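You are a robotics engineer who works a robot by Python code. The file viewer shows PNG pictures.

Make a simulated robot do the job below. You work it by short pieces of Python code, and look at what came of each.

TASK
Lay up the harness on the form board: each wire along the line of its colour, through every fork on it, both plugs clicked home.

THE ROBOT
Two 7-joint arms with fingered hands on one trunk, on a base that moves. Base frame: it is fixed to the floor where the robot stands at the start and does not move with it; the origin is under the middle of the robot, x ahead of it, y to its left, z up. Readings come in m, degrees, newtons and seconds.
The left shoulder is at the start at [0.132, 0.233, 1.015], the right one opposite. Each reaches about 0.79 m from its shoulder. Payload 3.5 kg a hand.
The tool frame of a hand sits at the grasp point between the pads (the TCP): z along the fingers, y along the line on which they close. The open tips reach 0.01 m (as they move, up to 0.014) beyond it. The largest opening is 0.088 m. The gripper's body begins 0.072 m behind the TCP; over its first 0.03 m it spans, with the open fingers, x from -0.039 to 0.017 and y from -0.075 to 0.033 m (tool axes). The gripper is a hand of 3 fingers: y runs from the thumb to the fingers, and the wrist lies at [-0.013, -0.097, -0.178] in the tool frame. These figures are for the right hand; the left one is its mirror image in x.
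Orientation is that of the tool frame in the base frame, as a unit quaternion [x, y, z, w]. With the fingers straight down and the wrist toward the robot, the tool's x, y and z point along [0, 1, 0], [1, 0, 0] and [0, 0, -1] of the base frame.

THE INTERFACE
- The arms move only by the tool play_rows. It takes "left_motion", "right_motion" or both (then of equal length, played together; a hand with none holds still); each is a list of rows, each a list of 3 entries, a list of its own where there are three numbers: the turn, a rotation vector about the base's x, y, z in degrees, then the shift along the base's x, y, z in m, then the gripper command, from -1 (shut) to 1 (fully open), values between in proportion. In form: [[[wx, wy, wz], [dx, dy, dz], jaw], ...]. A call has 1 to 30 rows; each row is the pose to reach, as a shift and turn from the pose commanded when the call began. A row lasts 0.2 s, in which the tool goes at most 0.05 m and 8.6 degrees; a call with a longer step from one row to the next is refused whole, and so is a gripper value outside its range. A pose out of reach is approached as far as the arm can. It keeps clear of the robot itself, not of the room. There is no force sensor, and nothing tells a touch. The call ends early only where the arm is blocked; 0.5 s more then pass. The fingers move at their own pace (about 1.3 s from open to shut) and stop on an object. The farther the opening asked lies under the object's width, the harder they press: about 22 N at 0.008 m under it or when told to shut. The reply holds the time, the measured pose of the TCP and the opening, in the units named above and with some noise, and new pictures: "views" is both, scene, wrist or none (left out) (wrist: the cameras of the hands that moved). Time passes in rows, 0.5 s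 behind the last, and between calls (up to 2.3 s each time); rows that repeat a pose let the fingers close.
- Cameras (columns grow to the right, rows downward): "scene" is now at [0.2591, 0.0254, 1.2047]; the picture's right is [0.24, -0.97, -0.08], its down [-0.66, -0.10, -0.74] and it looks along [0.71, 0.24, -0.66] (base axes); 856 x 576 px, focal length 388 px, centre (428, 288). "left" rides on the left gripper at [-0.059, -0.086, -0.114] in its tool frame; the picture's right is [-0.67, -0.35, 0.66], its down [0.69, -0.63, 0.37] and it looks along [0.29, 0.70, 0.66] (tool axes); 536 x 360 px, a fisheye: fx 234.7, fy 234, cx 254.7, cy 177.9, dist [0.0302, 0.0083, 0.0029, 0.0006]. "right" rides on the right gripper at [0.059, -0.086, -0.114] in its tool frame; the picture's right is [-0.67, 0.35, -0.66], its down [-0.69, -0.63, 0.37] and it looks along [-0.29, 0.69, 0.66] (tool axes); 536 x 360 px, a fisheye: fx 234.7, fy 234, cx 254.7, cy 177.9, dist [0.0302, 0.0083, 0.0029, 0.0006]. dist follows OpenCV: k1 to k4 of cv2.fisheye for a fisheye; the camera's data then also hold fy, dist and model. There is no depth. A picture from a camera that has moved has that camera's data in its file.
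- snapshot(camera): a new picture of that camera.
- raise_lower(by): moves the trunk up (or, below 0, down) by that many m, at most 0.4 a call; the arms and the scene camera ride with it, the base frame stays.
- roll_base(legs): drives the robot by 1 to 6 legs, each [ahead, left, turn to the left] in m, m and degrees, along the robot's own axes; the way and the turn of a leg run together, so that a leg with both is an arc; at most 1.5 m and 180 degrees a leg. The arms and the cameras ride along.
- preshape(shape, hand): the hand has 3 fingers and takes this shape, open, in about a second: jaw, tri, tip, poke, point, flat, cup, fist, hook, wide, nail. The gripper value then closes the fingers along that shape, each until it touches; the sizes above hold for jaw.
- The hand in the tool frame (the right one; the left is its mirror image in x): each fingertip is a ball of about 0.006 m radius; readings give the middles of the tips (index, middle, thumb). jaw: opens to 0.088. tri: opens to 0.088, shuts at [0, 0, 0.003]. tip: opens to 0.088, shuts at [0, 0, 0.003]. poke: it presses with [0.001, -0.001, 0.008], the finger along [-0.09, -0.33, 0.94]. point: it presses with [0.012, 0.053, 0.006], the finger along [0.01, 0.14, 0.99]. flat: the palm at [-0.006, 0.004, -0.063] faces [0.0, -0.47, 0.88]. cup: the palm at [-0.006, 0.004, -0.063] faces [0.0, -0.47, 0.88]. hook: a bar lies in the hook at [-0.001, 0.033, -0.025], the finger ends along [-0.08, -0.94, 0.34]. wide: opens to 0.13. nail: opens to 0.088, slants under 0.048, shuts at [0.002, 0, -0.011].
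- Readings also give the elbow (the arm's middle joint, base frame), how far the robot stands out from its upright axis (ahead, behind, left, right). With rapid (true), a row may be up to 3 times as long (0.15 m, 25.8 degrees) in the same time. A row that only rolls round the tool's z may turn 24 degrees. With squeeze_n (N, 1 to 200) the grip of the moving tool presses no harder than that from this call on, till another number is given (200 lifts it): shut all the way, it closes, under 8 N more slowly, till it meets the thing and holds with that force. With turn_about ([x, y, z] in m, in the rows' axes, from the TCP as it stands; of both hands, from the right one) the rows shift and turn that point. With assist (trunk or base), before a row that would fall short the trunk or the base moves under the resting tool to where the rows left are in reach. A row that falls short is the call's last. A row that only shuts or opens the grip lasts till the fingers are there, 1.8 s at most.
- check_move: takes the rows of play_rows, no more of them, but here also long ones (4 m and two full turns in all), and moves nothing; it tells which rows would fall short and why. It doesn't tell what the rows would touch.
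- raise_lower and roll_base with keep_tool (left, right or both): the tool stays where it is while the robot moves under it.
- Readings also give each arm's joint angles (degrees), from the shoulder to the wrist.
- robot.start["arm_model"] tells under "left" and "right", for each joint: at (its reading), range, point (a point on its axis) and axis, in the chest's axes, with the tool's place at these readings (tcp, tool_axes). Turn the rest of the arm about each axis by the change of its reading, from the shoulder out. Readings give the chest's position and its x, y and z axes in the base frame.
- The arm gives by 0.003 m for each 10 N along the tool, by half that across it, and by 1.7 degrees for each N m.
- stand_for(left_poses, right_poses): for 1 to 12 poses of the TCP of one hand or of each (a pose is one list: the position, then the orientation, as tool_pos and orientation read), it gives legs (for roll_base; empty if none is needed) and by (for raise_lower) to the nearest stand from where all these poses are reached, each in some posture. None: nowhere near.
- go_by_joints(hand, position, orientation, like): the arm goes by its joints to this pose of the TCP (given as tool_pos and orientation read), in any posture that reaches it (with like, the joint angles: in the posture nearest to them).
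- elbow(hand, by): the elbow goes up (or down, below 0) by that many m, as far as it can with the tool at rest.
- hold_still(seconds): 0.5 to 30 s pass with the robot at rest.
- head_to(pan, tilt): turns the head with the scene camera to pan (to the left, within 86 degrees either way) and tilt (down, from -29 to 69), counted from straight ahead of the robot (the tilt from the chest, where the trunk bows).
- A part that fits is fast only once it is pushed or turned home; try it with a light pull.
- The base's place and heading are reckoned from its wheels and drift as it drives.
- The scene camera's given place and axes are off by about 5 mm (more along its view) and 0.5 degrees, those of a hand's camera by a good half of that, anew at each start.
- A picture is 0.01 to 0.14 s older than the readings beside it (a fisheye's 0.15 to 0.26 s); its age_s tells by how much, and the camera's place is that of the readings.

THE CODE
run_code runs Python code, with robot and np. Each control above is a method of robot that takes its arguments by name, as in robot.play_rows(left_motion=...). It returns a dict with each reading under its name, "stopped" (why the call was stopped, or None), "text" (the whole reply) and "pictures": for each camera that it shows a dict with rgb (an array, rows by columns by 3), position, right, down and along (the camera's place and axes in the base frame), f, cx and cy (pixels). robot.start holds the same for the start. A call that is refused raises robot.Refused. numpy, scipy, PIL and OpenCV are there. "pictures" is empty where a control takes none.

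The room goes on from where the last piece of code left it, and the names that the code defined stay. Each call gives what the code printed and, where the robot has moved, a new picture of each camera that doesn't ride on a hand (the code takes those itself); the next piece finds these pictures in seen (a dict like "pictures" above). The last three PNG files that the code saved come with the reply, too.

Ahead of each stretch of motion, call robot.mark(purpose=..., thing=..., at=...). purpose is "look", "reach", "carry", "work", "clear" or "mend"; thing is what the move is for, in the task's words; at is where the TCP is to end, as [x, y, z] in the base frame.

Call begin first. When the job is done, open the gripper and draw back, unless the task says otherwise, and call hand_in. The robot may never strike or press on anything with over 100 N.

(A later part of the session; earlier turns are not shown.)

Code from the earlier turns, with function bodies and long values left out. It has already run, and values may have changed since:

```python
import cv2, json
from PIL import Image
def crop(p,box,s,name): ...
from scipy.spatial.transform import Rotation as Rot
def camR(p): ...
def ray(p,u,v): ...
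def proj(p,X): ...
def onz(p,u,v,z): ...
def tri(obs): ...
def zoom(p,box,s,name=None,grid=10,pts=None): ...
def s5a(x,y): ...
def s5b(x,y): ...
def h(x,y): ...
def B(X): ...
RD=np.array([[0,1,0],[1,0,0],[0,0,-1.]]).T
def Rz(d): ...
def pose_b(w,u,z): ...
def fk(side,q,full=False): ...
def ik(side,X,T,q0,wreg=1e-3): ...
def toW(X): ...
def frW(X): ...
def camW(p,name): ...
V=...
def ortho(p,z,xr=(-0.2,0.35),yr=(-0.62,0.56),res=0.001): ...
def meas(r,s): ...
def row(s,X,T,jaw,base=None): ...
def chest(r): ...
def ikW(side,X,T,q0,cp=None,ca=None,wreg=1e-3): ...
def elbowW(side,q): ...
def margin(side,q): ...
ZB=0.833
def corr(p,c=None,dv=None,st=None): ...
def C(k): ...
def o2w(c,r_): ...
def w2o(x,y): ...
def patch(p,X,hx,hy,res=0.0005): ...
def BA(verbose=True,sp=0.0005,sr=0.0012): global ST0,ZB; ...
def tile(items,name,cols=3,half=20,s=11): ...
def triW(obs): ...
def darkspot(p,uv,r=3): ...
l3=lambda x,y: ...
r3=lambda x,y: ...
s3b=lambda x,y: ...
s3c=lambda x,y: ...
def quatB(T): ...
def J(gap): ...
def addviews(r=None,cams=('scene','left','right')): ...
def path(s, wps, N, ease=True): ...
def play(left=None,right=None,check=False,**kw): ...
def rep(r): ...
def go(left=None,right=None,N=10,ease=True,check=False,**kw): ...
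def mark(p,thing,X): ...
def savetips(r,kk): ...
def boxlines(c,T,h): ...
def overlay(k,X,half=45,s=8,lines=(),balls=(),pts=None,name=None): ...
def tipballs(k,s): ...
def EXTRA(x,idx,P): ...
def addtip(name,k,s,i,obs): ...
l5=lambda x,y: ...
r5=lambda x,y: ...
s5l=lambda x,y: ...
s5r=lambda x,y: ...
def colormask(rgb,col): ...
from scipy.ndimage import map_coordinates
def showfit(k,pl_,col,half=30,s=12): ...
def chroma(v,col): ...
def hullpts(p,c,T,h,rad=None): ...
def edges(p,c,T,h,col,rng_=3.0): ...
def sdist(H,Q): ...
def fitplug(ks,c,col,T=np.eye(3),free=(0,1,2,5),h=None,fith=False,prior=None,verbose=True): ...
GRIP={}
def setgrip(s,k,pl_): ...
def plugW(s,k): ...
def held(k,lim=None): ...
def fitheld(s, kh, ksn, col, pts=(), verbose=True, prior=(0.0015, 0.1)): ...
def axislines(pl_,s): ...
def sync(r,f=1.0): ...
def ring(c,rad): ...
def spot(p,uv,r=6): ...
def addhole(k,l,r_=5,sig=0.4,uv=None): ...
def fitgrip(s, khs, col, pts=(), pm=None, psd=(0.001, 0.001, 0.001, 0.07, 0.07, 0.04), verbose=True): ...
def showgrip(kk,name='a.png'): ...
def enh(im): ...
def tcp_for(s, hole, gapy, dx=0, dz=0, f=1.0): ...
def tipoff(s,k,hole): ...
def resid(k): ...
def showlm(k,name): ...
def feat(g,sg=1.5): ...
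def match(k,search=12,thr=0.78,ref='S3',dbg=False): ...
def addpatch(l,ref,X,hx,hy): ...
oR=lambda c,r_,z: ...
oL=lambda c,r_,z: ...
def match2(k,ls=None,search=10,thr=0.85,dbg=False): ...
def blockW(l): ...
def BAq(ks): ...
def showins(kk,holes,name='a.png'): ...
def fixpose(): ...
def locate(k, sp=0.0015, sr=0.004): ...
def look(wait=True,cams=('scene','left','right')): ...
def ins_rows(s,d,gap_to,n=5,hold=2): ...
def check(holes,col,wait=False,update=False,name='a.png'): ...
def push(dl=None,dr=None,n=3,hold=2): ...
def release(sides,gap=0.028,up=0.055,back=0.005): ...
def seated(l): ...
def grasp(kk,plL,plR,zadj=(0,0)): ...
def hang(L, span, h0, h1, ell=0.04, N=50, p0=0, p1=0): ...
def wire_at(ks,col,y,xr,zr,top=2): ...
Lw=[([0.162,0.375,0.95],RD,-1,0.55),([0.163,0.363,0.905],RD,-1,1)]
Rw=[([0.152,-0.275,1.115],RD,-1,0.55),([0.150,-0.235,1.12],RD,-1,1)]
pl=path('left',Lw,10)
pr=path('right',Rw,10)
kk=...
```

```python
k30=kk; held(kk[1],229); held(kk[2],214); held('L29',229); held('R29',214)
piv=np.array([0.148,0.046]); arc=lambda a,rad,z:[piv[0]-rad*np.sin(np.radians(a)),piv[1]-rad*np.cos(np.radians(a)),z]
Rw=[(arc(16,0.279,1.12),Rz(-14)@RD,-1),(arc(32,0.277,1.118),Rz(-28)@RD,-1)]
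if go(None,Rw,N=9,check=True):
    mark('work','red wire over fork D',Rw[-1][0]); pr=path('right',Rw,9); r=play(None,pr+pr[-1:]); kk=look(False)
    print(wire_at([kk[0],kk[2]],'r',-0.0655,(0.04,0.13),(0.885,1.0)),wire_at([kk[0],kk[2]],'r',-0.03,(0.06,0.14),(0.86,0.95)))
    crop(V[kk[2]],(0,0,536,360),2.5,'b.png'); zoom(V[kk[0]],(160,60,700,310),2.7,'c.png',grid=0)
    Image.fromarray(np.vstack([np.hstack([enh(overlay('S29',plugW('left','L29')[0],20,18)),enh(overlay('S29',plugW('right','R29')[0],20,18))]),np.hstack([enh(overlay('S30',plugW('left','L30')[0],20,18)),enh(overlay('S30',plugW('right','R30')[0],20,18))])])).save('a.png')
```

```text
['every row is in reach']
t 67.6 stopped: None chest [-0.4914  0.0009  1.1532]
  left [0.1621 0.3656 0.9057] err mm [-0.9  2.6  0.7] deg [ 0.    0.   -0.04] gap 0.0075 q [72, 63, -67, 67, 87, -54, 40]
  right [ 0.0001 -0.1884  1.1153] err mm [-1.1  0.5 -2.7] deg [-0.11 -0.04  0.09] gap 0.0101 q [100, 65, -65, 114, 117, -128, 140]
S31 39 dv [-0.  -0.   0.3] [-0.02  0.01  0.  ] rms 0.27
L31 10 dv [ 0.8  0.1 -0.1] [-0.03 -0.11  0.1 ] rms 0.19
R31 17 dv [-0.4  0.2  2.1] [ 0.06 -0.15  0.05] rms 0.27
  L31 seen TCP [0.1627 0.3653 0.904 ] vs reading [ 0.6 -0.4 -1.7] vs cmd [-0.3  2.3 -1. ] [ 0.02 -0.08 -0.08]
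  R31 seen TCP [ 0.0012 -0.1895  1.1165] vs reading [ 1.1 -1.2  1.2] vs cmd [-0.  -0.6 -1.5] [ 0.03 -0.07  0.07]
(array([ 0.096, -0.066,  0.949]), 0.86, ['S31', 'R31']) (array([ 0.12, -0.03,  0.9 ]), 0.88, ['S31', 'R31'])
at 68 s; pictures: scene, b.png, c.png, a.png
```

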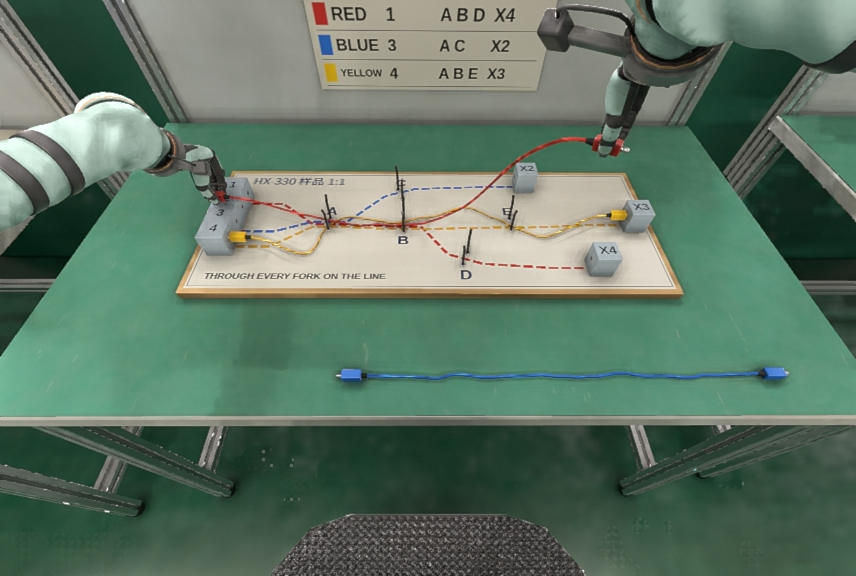

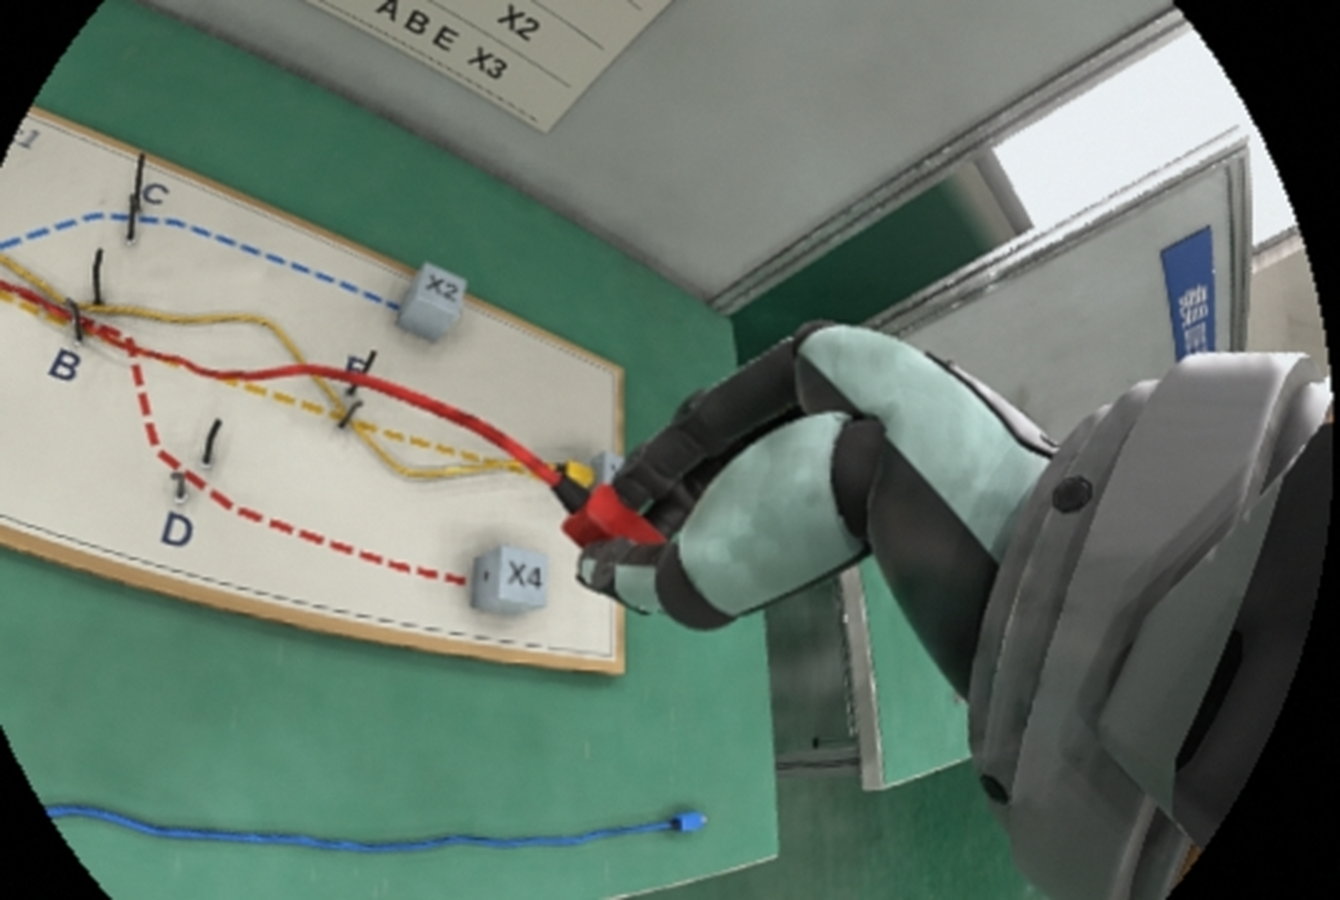

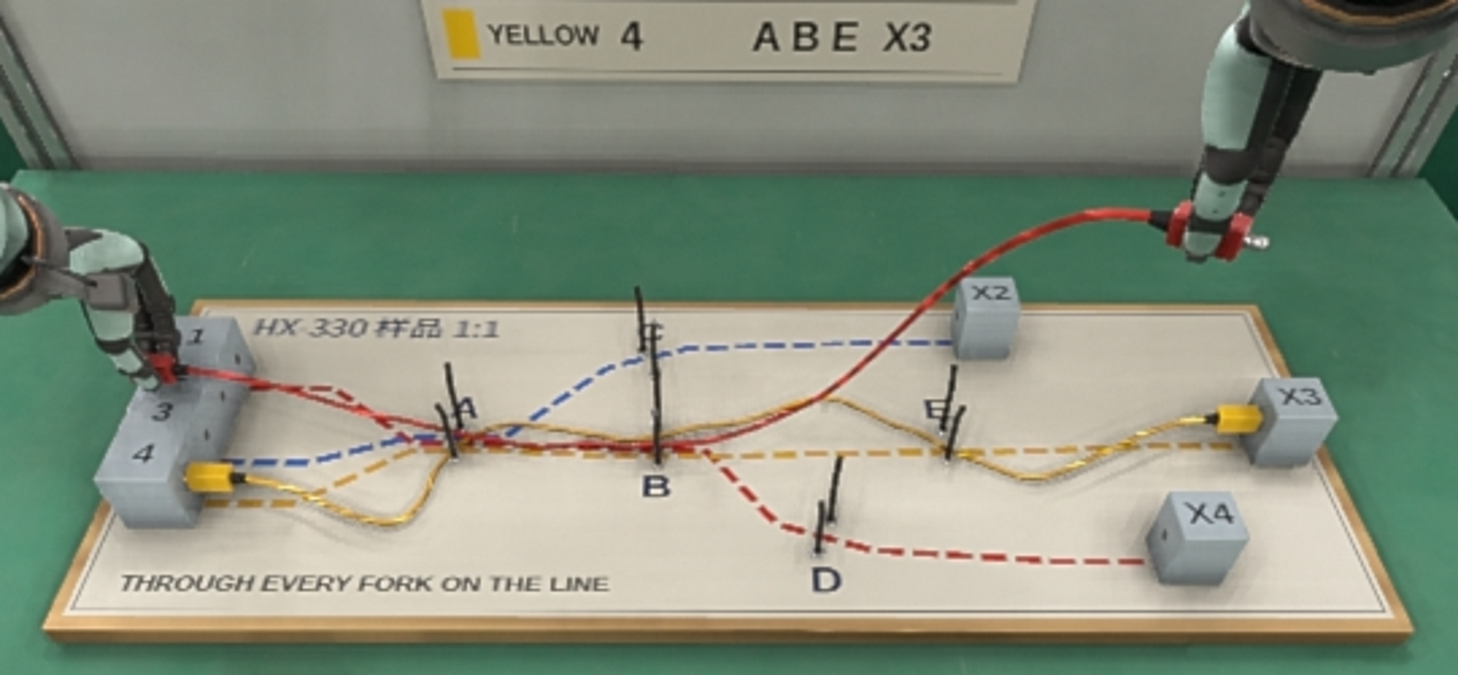

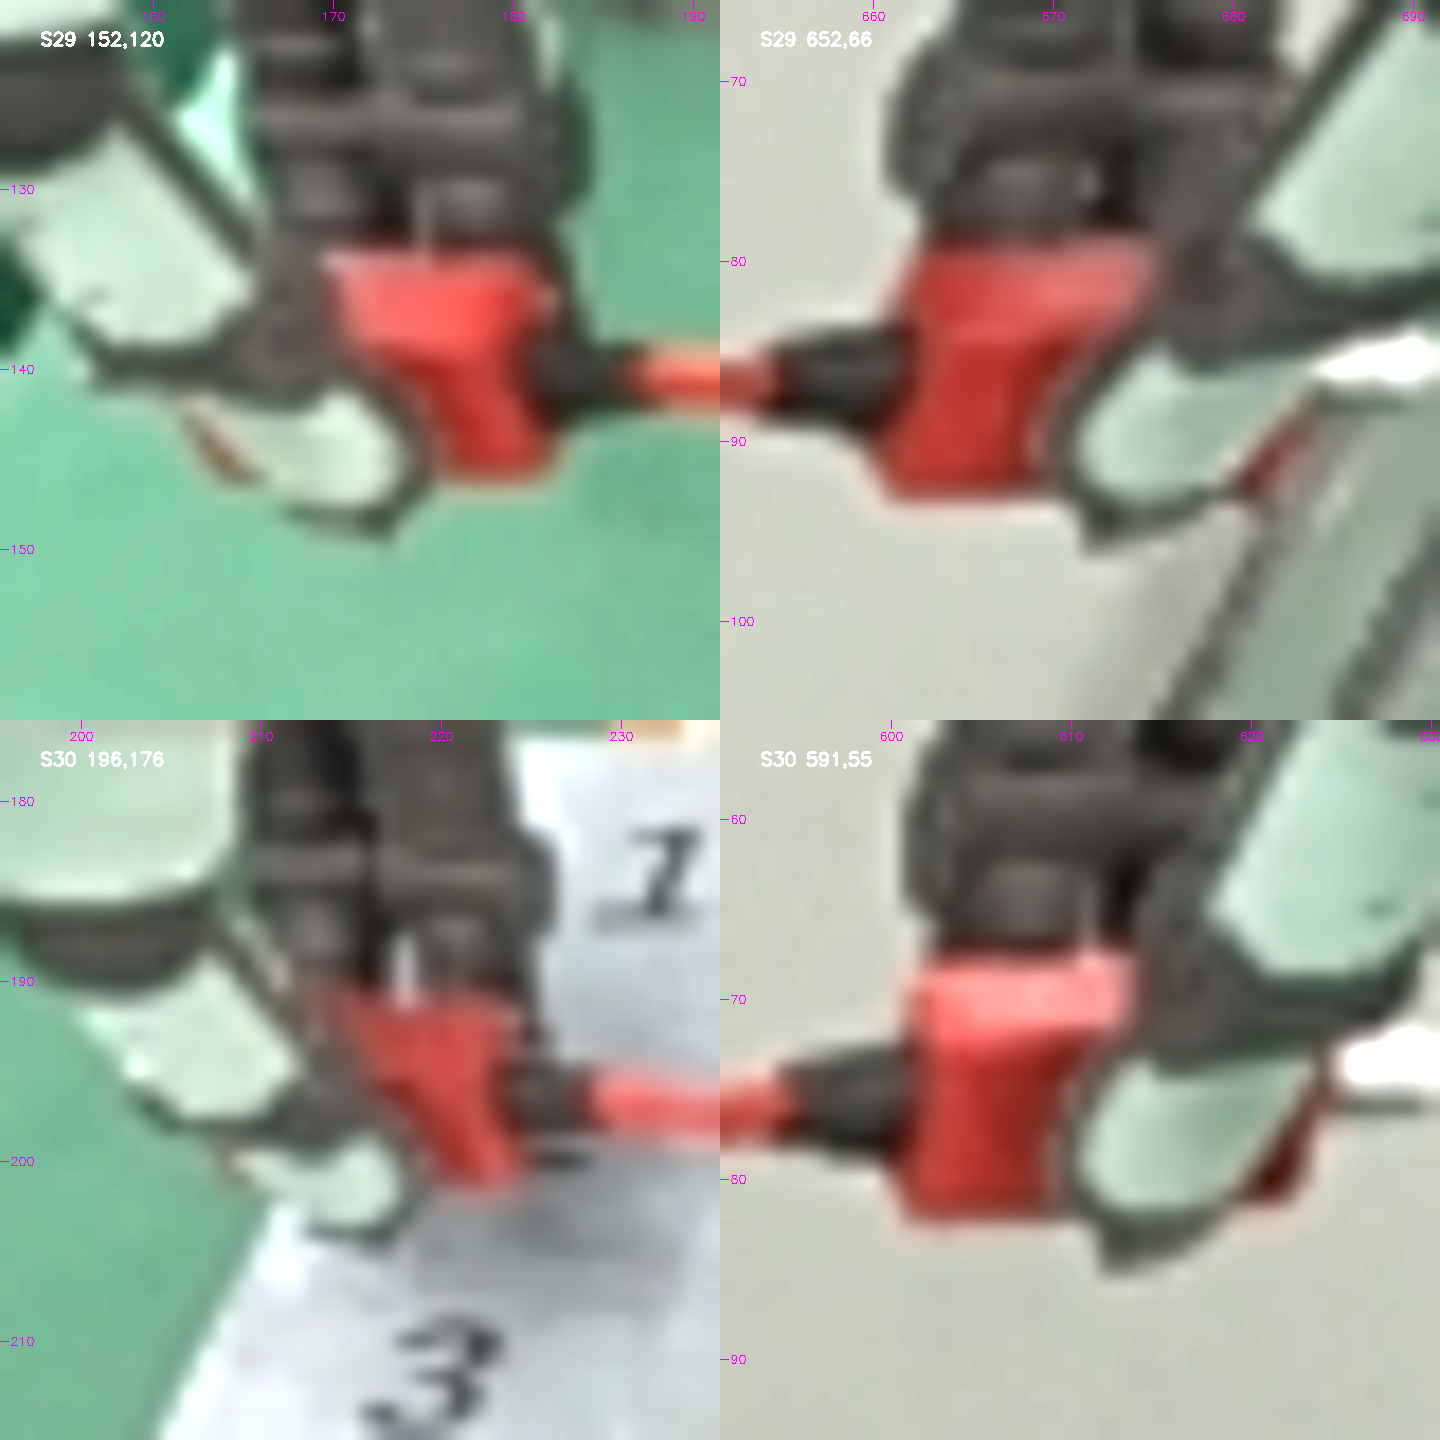

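```python
k31=kk; held(kk[2],214)
for rad,zr in ((0.277,1.118),(0.32,1.06),(0.335,1.045),(0.345,1.03),(0.34,1.0),(0.35,0.97)):
    x,z=hang(0.703,0.301+rad-0.02,0.905-0.003-ZB,zr-0.004-ZB,0.04); f=lambda d:round(float(np.interp(d,x,z)),3); print(rad,zr,'A',f(0.16),'B',f(0.301),'D',f(0.301+0.131))
Rw=[(arc(37,0.30,1.09),Rz(-28)@RD,-1),(arc(38,0.325,1.058),Rz(-28)@RD,-1)]
if go(None,Rw,N=6,check=True):
    pr=path('right',Rw,6); r=play(None,pr+pr[-1:]); kk=look(False)
    print(wire_at([kk[0],kk[2]],'r',-0.0655,(0.04,0.13),(0.875,1.0)),wire_at([kk[0],kk[2]],'r',-0.09,(0.02,0.12),(0.875,1.0)))
    crop(V[kk[2]],(0,0,536,360),2.5,'b.png'); zoom(V[kk[0]],(160,60,700,310),2.7,'c.png',grid=0)
```

```text
0.277 1.118 A 0.002 B 0.007 D 0.088
0.32 1.06 A 0.003 B 0.002 D 0.041
0.335 1.045 A 0.004 B 0.002 D 0.038
0.345 1.03 A 0.005 B 0.002 D 0.031
0.34 1.0 A 0.002 B 0.002 D 0.004
0.35 0.97 A 0.002 B 0.002 D 0.002
['every row is in reach']
t 69.6 stopped: None chest [-0.4908  0.0004  1.1508]
  left [0.1622 0.3655 0.9056] err mm [-0.8  2.5  0.6] deg [ 0.    0.   -0.04] gap 0.0074 q [72, 63, -67, 68, 87, -55, 41]
  right [-0.0521 -0.2098  1.0575] err mm [-0.   0.3 -0.5] deg [-0.11 -0.04  0.09] gap 0.0091 q [94, 73, -66, 130, 113, -124, 147]
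S32 36 dv [-0.4  0.   0.1] [-0.03 -0.02  0.01] rms 0.23
L32 11 dv [ 0.7 -0.2  0.2] [-0.04 -0.1   0.09] rms 0.18
R32 19 dv [-0.7  0.1  1.7] [ 0.05 -0.07  0.02] rms 0.26
  L32 seen TCP [0.1626 0.3649 0.9043] vs reading [ 0.4 -0.6 -1.3] vs cmd [-0.4  1.9 -0.7] [ 0.01 -0.07 -0.08]
  R32 seen TCP [-0.0529 -0.2107  1.0576] vs reading [-0.8 -0.9  0.1] vs cmd [-0.8 -0.6 -0.4] [0.06 0.06 0.19]
(array([ 0.073, -0.066,  0.906]), 0.87, ['S32', 'R32']) (array([ 0.049, -0.09 ,  0.937]), 0.93, ['S32', 'R32'])
at 70 s; pictures: scene, b.png, c.png
```

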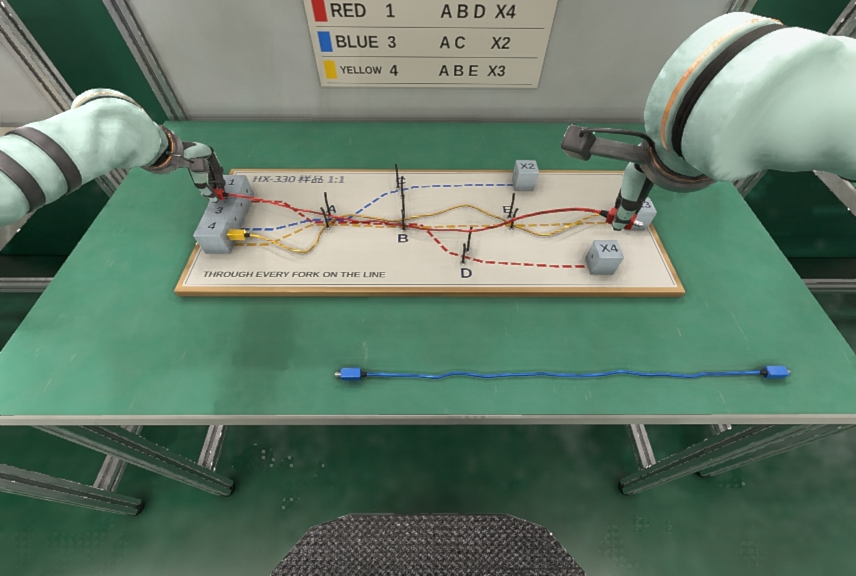

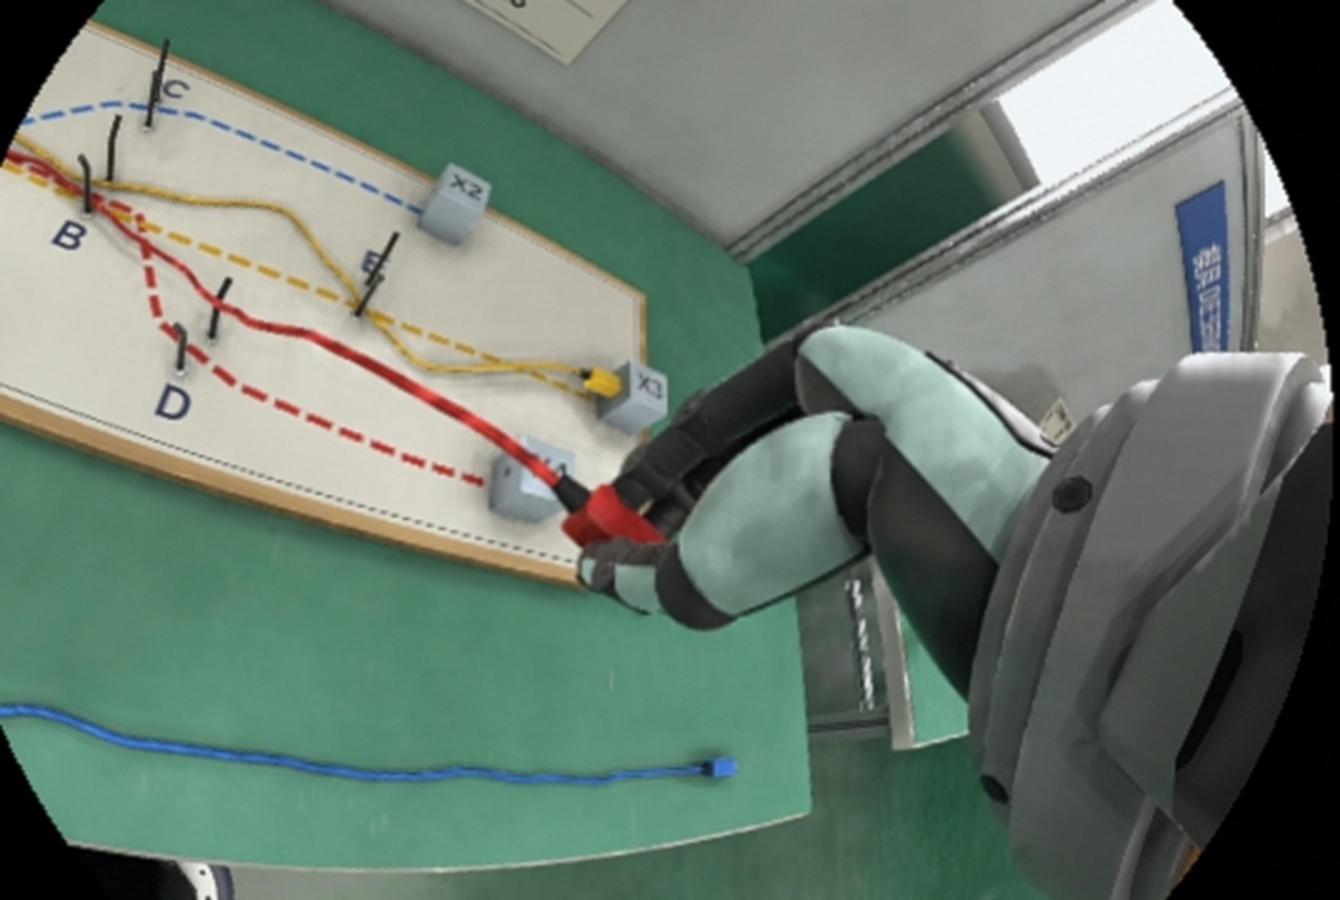

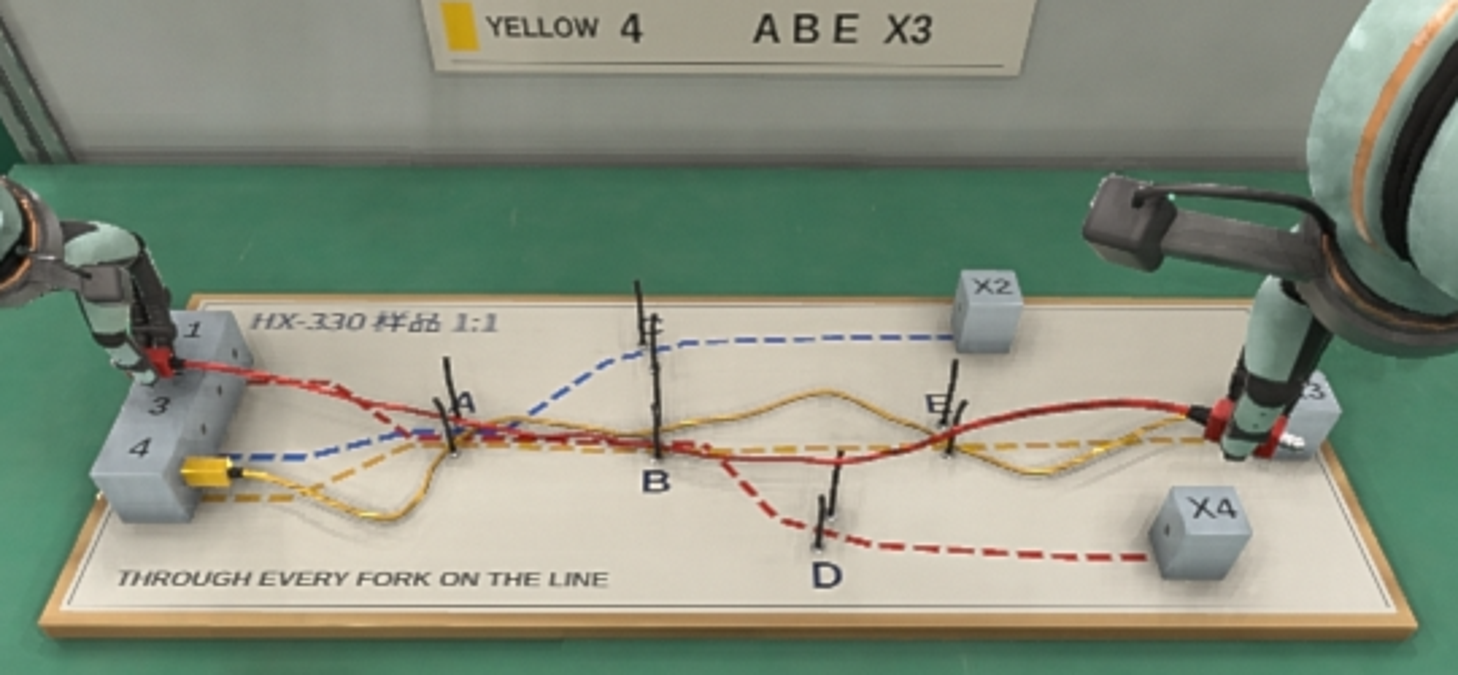

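```python
Rw=[(arc(36,0.333,1.02),Rz(-28)@RD,-1),(arc(34,0.335,0.99),Rz(-25)@RD,-1),([0.01,-0.252,0.965],Rz(-12)@RD,-1)]
if go(None,Rw,N=9,check=True):
    mark('work','red wire into fork D',Rw[-1][0]); r=go(None,Rw,N=9); kk=look(False)
    crop(V[kk[1]],(0,0,536,360),2.5,'a.png'); crop(V[kk[2]],(0,0,536,360),2.5,'b.png'); zoom(V[kk[0]],(160,130,700,330),2.7,'c.png',grid=0)
```

```text
['every row is in reach']
t 71.7 stopped: None chest [-0.4915  0.0012  1.1539]
  left [0.1622 0.3652 0.9058] err mm [-0.8  2.2  0.8] deg [ 0.    0.   -0.04] gap 0.0075 q [72, 63, -67, 67, 87, -54, 40]
  right [ 0.0091 -0.2521  0.9622] err mm [-0.9 -0.1 -2.8] deg [0.   0.   0.07] gap 0.0095 q [68, 74, -58, 120, 80, -94, 105]
S33 32 dv [-0.  -0.   0.2] [-0.02  0.    0.01] rms 0.25
L33 11 dv [ 0.9  0.  -0. ] [-0.04 -0.1   0.1 ] rms 0.19
R33 15 dv [-1.5  1.8 -0.3] [ 0.09  0.17 -0.56] rms 0.22
  L33 seen TCP [0.1627 0.3648 0.9042] vs reading [ 0.6 -0.4 -1.6] vs cmd [-0.3  1.8 -0.8] [ 0.03 -0.07 -0.08]
  R33 seen TCP [ 0.0071 -0.2527  0.963 ] vs reading [-2.  -0.5  0.8] vs cmd [-2.9 -0.7 -2. ] [ 0.14  0.29 -0.44]
at 72 s; pictures: scene, a.png, b.png, c.png
```

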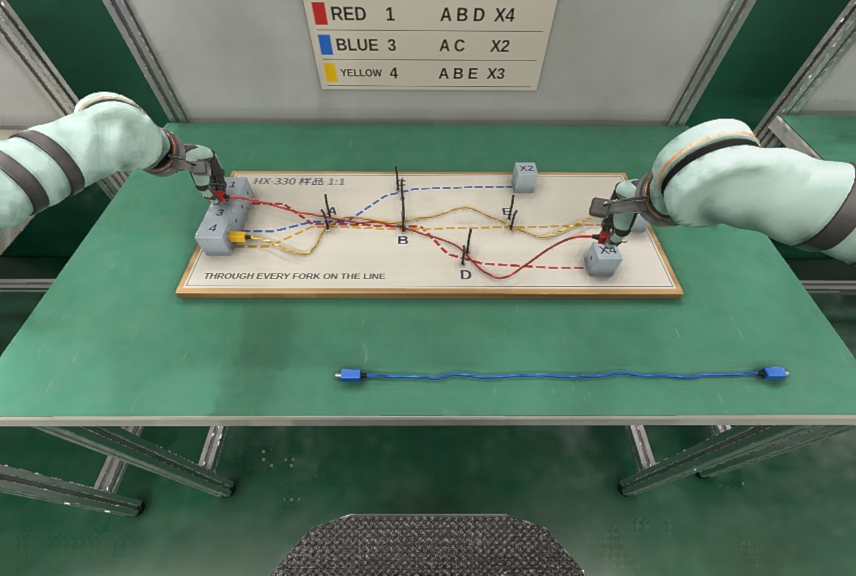

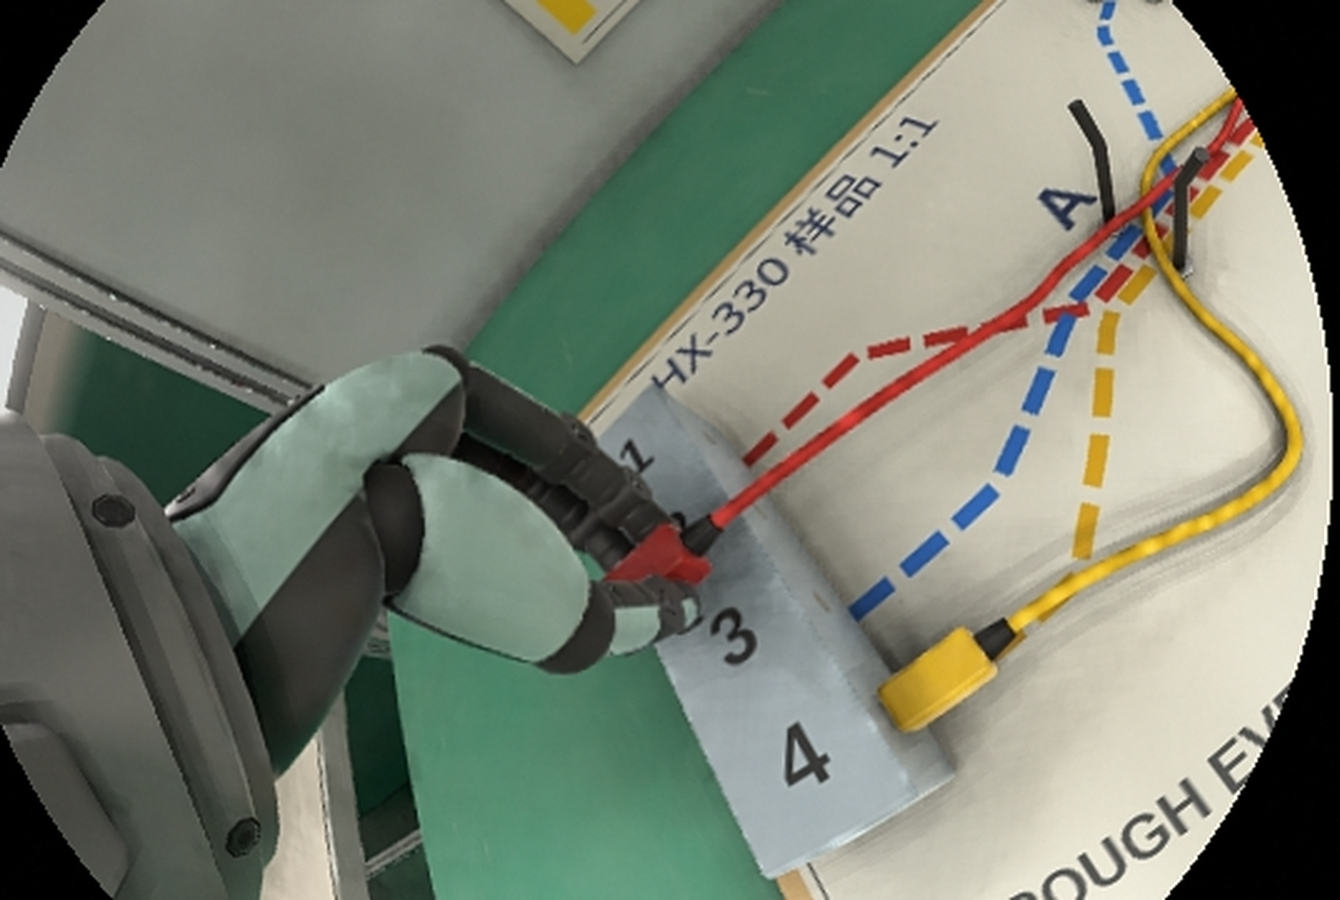

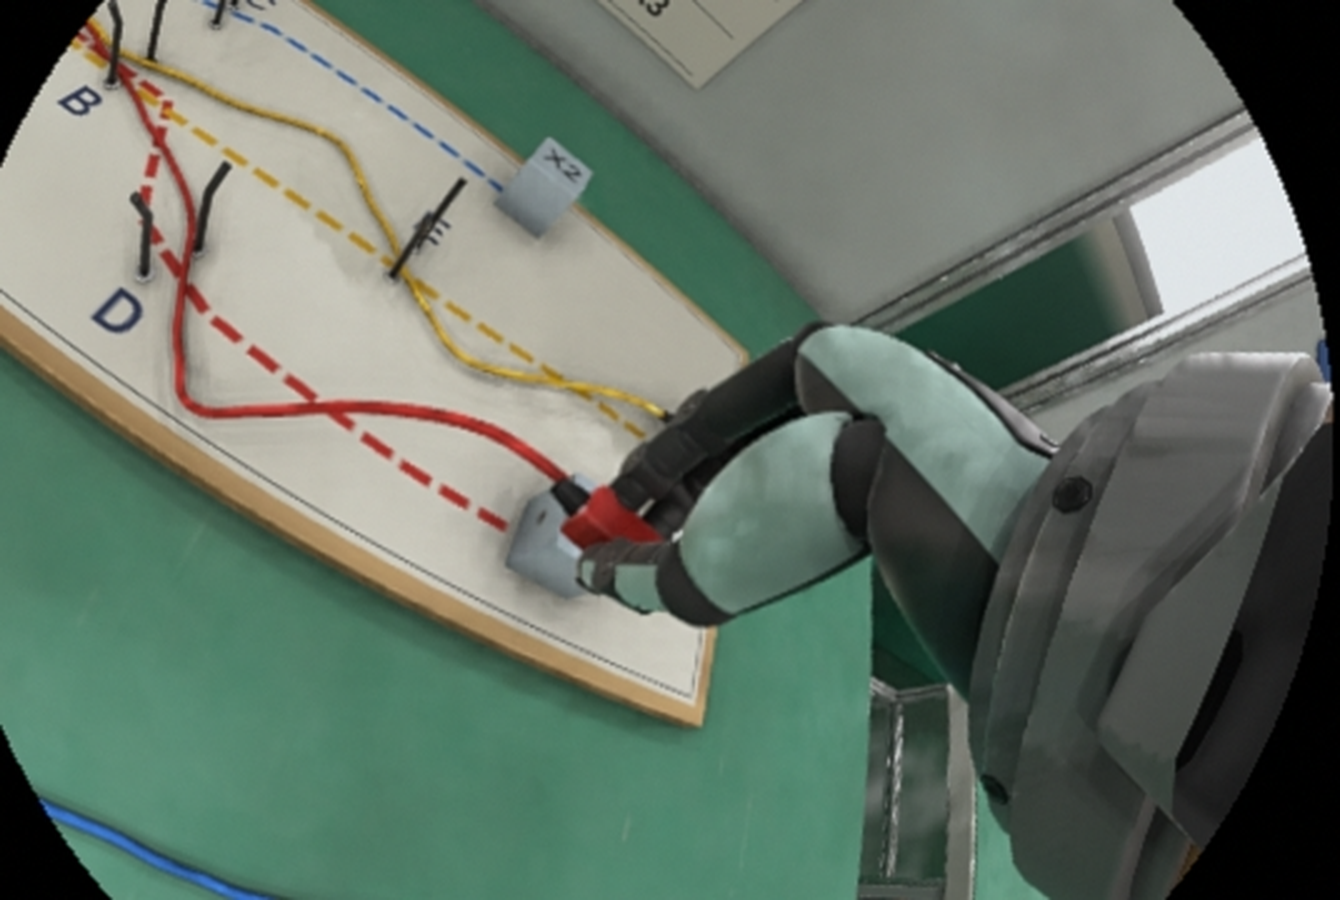

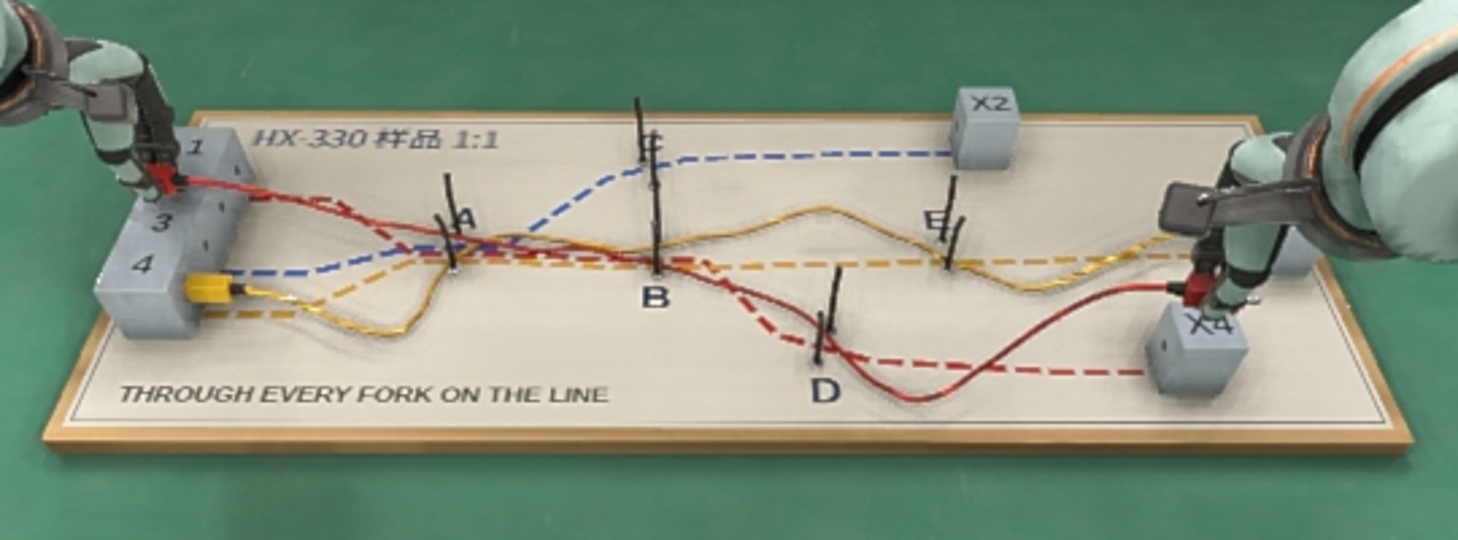

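```python
held(kk[1],229); held(kk[2],214)
gl=fitgrip('left',['L29','L30','L33'],'r',[],psd=(0.0008,0.001,0.0008,0.04,0.05,0.04)); gr=fitgrip('right',['R29','R30','R31','R33'],'r',[],psd=(0.001,0.001,0.001,0.05,0.05,0.05))
GRIP['left']=gl; GRIP['right']=gr
ims=[]
for k in ('29','30','31','32'):
    pl_=plugW('right','R'+k); ims.append(overlay('S'+k,pl_[0],30,12,axislines(pl_,'right')[-2:]))
Image.fromarray(np.vstack([np.hstack(ims[:2]),np.hstack(ims[2:])])).save('a.png')
ims=[enh(showfit(kk[1],plugW('left',kk[1]),'r')),enh(showfit(kk[2],plugW('right',kk[2]),'r'))]
for k in ('29','33'):
    pl_=plugW('left','L'+k); ims.append(overlay('S'+k,pl_[0],24,15,axislines(pl_,'left')))
Image.fromarray(np.vstack([np.hstack(ims[:2]),np.hstack(ims[2:])])).save('b.png')
```

```text
left [74, 74, 74] c [-0.4  3.9 -3.6] rot [ 0.5  1.  -0. ] tip [-0.4 26.4 -3.4] along [] pt res []
right [72, 72, 72, 72] c [ 2.5 -1.4 -4.8] rot [-6.5 -1.4 -3.6] tip [  1.  -23.7  -2.3] along [] pt res []
at 72 s; pictures: a.png, b.png
```

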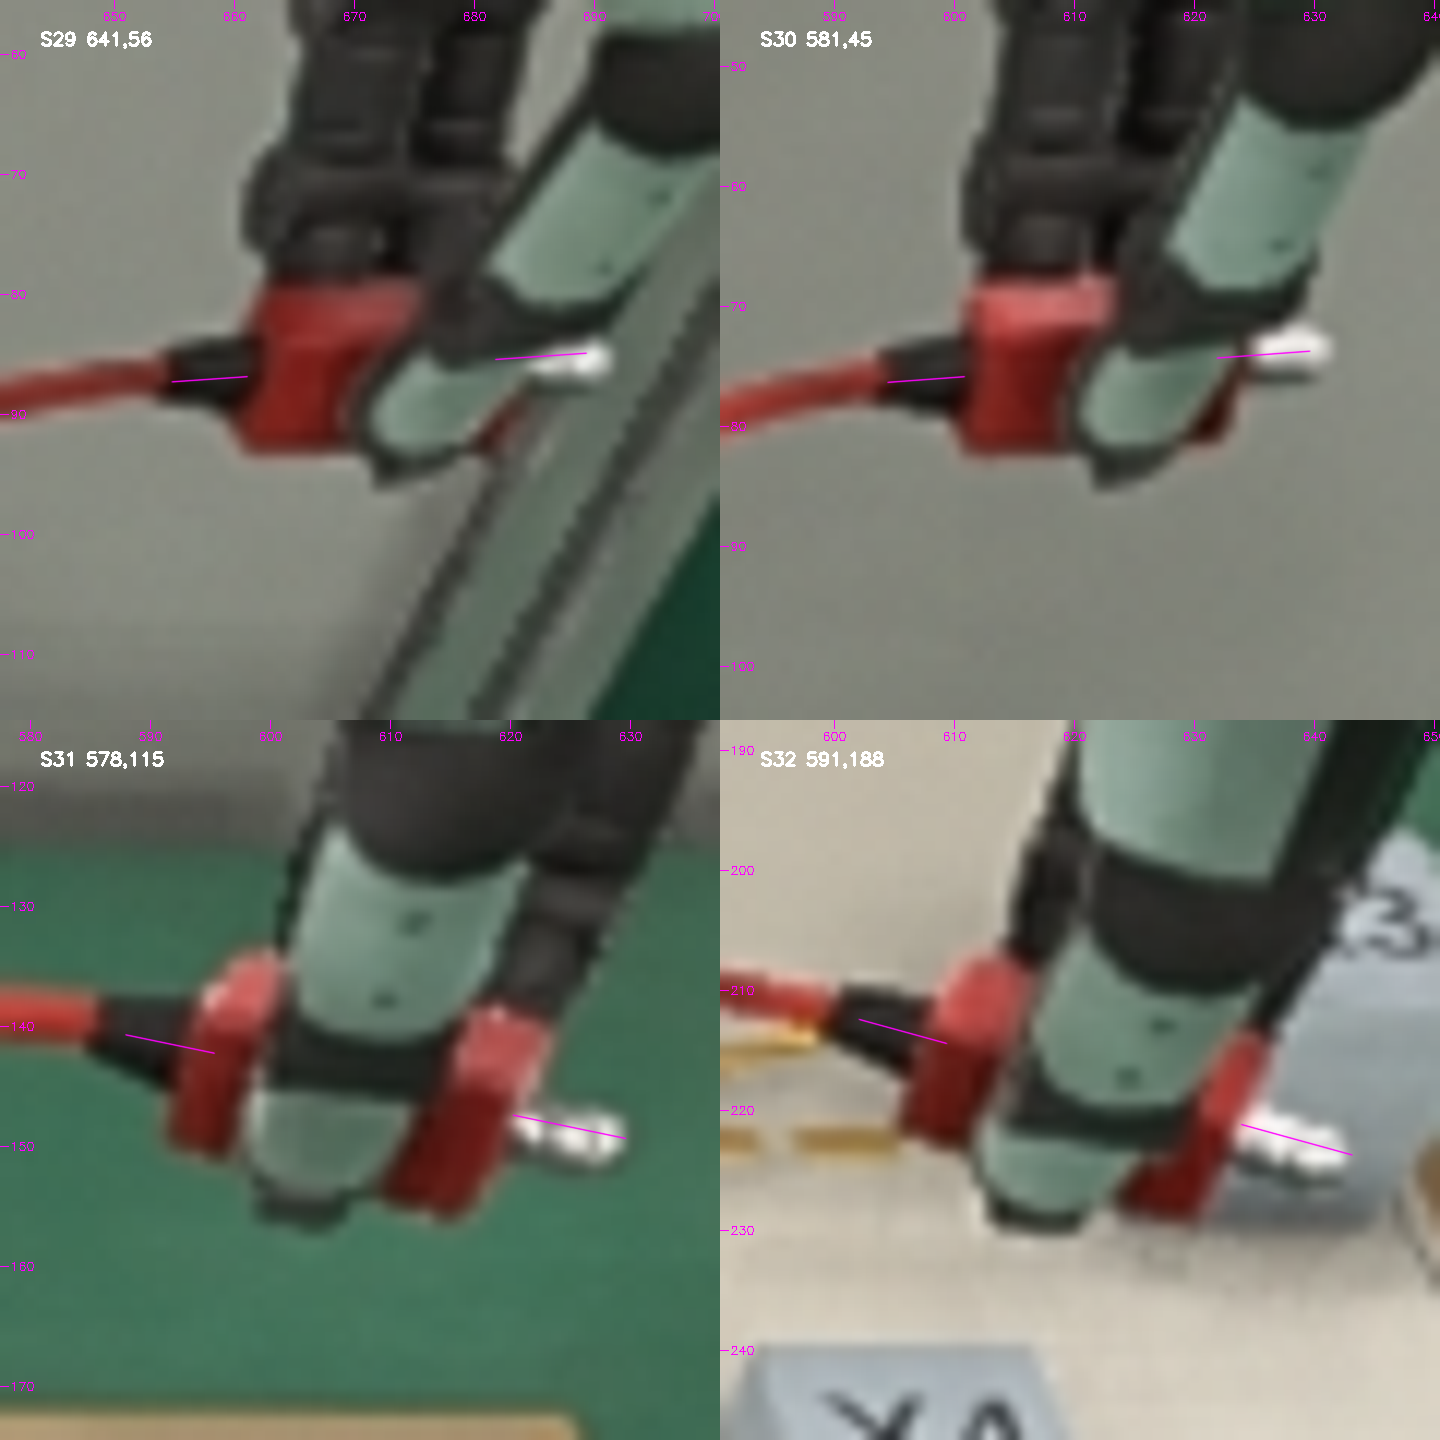

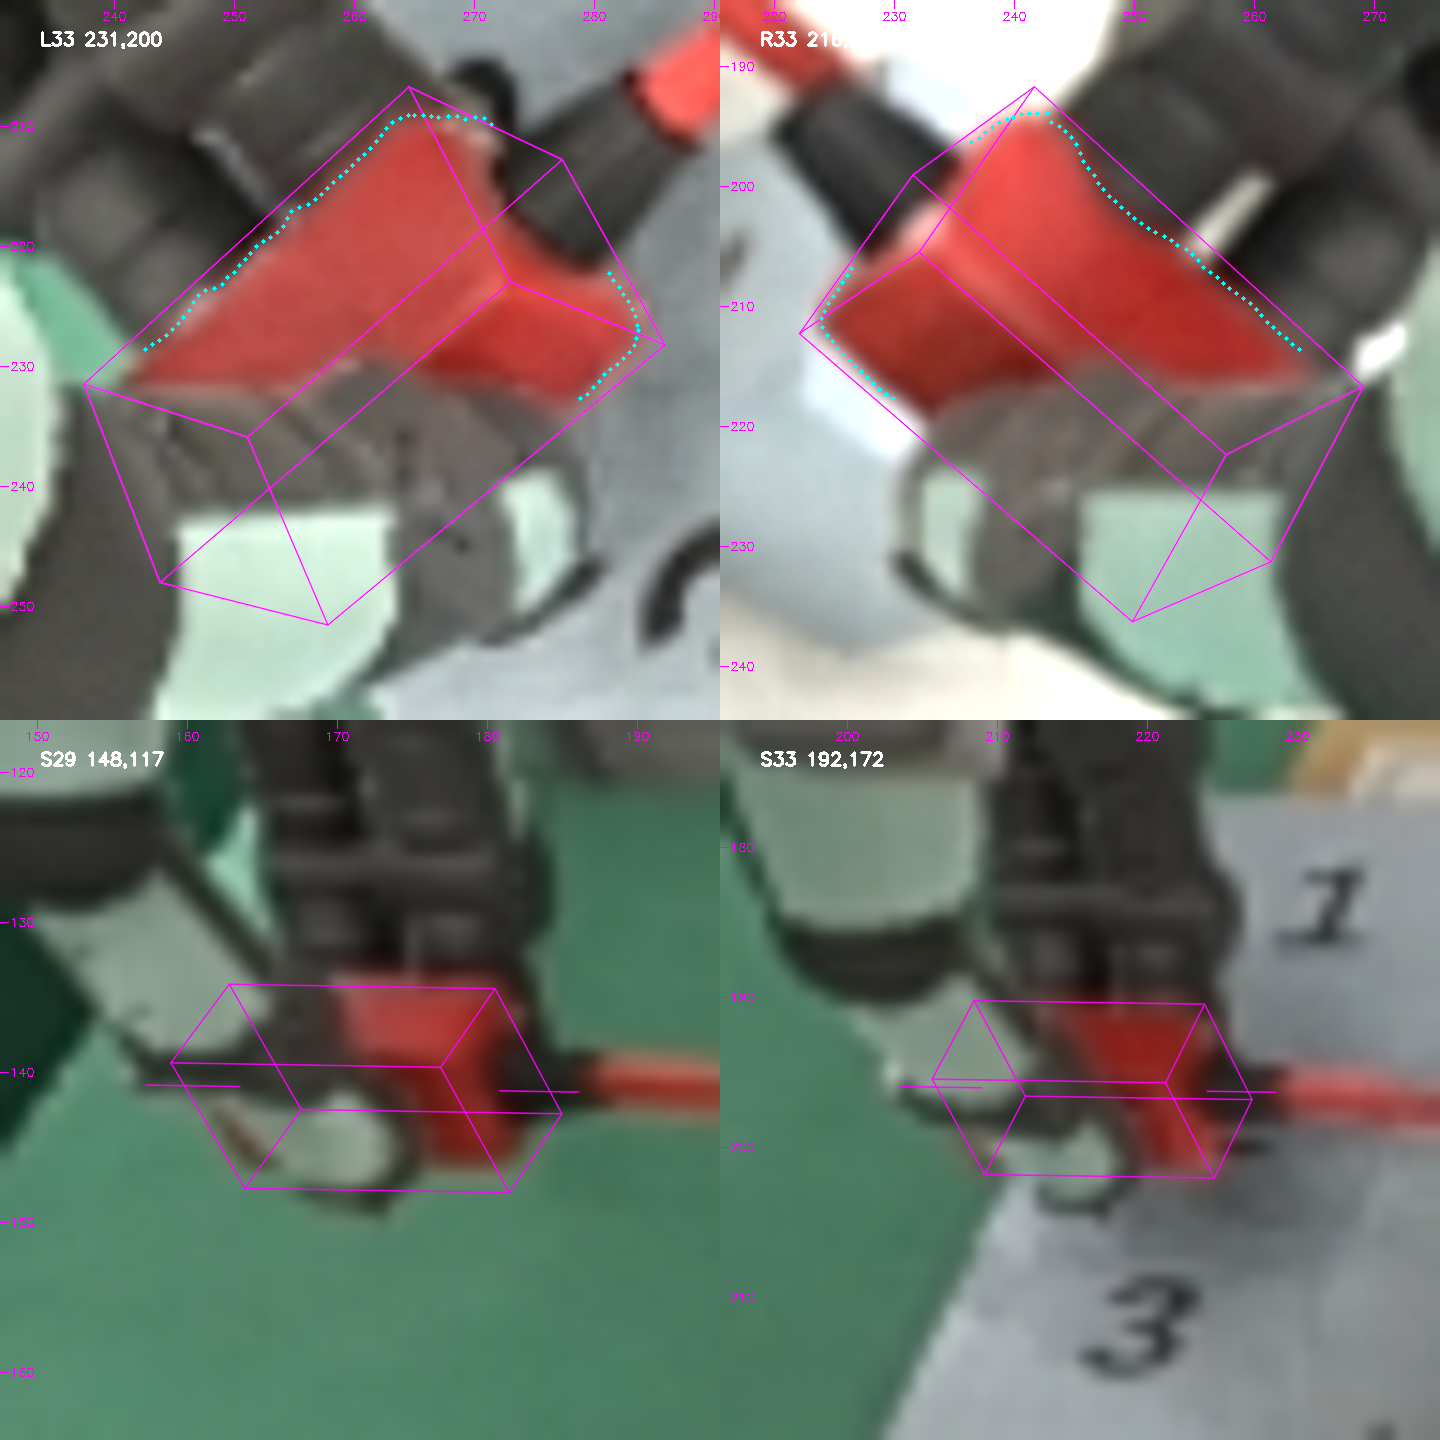

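```python
z12=lambda x0,y0,X,Y:(x0+(X%720)/12-.5,y0+(Y%720)/12-.5)
ptsR=[('S29',z12(641,56,610,361),0.0235,0.5),('S30',z12(581,45,1330,352),0.0235,0.5),('S31',z12(578,115,625,1141),0.0235,0.5),('S32',z12(591,188,1345,1153),0.0235,0.5),
      ('S29',z12(641,56,162,376),-0.0225,0.5),('S30',z12(581,45,884,376),-0.0225,0.5),('S31',z12(578,115,92,1022),-0.0225,0.5),('S32',z12(591,188,832,1002),-0.0225,0.5)]
def heldR(k): V[k]['pin']=-1; V[k]['ok']=lambda q,nn: (q[1]<214 or (q[1]<218 and q[0]<233)) and not (244<q[0]<255)
for k in ('R29','R30','R31','R32','R33'): heldR(k)
gr=fitgrip('right',['R29','R30','R31','R32','R33'],'r',ptsR,pm=([0.001,-0.0015,-0.004],[-3,0,0]),psd=(0.0015,0.0015,0.0015,0.08,0.05,0.08)); GRIP['right']=gr
OFF={'left':np.array([-0.0004,0.002,-0.0005]),'right':np.array([0.0,-0.0005,-0.001])}
XL,TL=tcp_for('left','h1',0.016); XR_,TR=tcp_for('right','X4',0.0165); XL=XL-OFF['left']; XR_=XR_-OFF['right']; print(XL,XR_,Rot.from_matrix(TR@RD.T).as_rotvec(degrees=True))
Lw=[([0.168,0.36,0.905],None,-1,0.25),([0.205,0.318,0.902],None,-1,0.62),(XL+[0,-0.001,0.014],TL,-1,0.86),(XL,TL,-1,1)]
Rw=[([0.075,-0.255,0.945],RD,-1,0.33),([0.092,-0.243,0.91],TR,-1,0.6),(XR_+[0.008,0.001,0.014],TR,-1,0.86),(XR_,TR,-1,1)]
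pl=path('left',Lw,14); pr=path('right',Rw,14); pl+=pl[-1:]*2; pr+=pr[-1:]*2
if play(pl,pr,check=True):
    mark('carry','red plugs to header 1 and holder X4',XL); r=play(pl,pr); kk=look(False)
    crop(V[kk[1]],(0,0,536,360),2.5,'a.png'); crop(V[kk[2]],(0,0,536,360),2.5,'b.png'); zoom(V[kk[0]],(160,130,700,330),2.7,'c.png',grid=0)
```

```text
right [52, 52, 52, 52, 52] c [ 1.9 -1.1 -3.9] rot [-5.2  0.2 -3.8] tip [  0.4 -23.4  -1.9] along [-0.5 -0.4] pt res [-2.7 -1.6 -2.3 -0.5  0.8 -0.5  1.9  0.5 -0.9 -0.7 -2.3 -0.7  1.8 -0.8  0.8  0.2]
[0.2199 0.3095 0.8654] [ 0.0586 -0.2451  0.8649] [5.1667 0.     3.7839]
['every row is in reach']
t 75.9 stopped: None chest [-0.4912  0.0009  1.1539]
  left [0.2185 0.3118 0.866 ] err mm [-1.4  2.2  0.6] deg [ 0.12  0.14 -0.08] gap 0.0075 q [76, 43, -66, 40, 87, -51, 30]
  right [ 0.0576 -0.2454  0.8656] err mm [-1.  -0.3  0.7] deg [ 0.08 -0.    0.14] gap 0.0096 q [55, 64, -55, 102, 66, -64, 71]
S34 31 dv [-0.1 -0.1  0.1] [-0.02 -0.01  0.01] rms 0.29
L34 10 dv [2.  1.5 0.2] [-0.13 -0.05 -0.03] rms 0.35
R34 8 dv [-0.2  0.3 -0.3] [ 0.04 -0.05 -0.01] rms 0.72
  L34 seen TCP [0.2212 0.3104 0.8651] vs reading [ 2.7 -1.3 -0.9] vs cmd [ 1.3  0.9 -0.3] [ 0.07 -0.02 -0.16]
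  R34 seen TCP [ 0.0582 -0.2458  0.8632] vs reading [ 0.6 -0.4 -2.4] vs cmd [-0.4 -0.7 -1.7] [-0.    0.07  0.08]
at 76 s; pictures: scene, a.png, b.png, c.png
```

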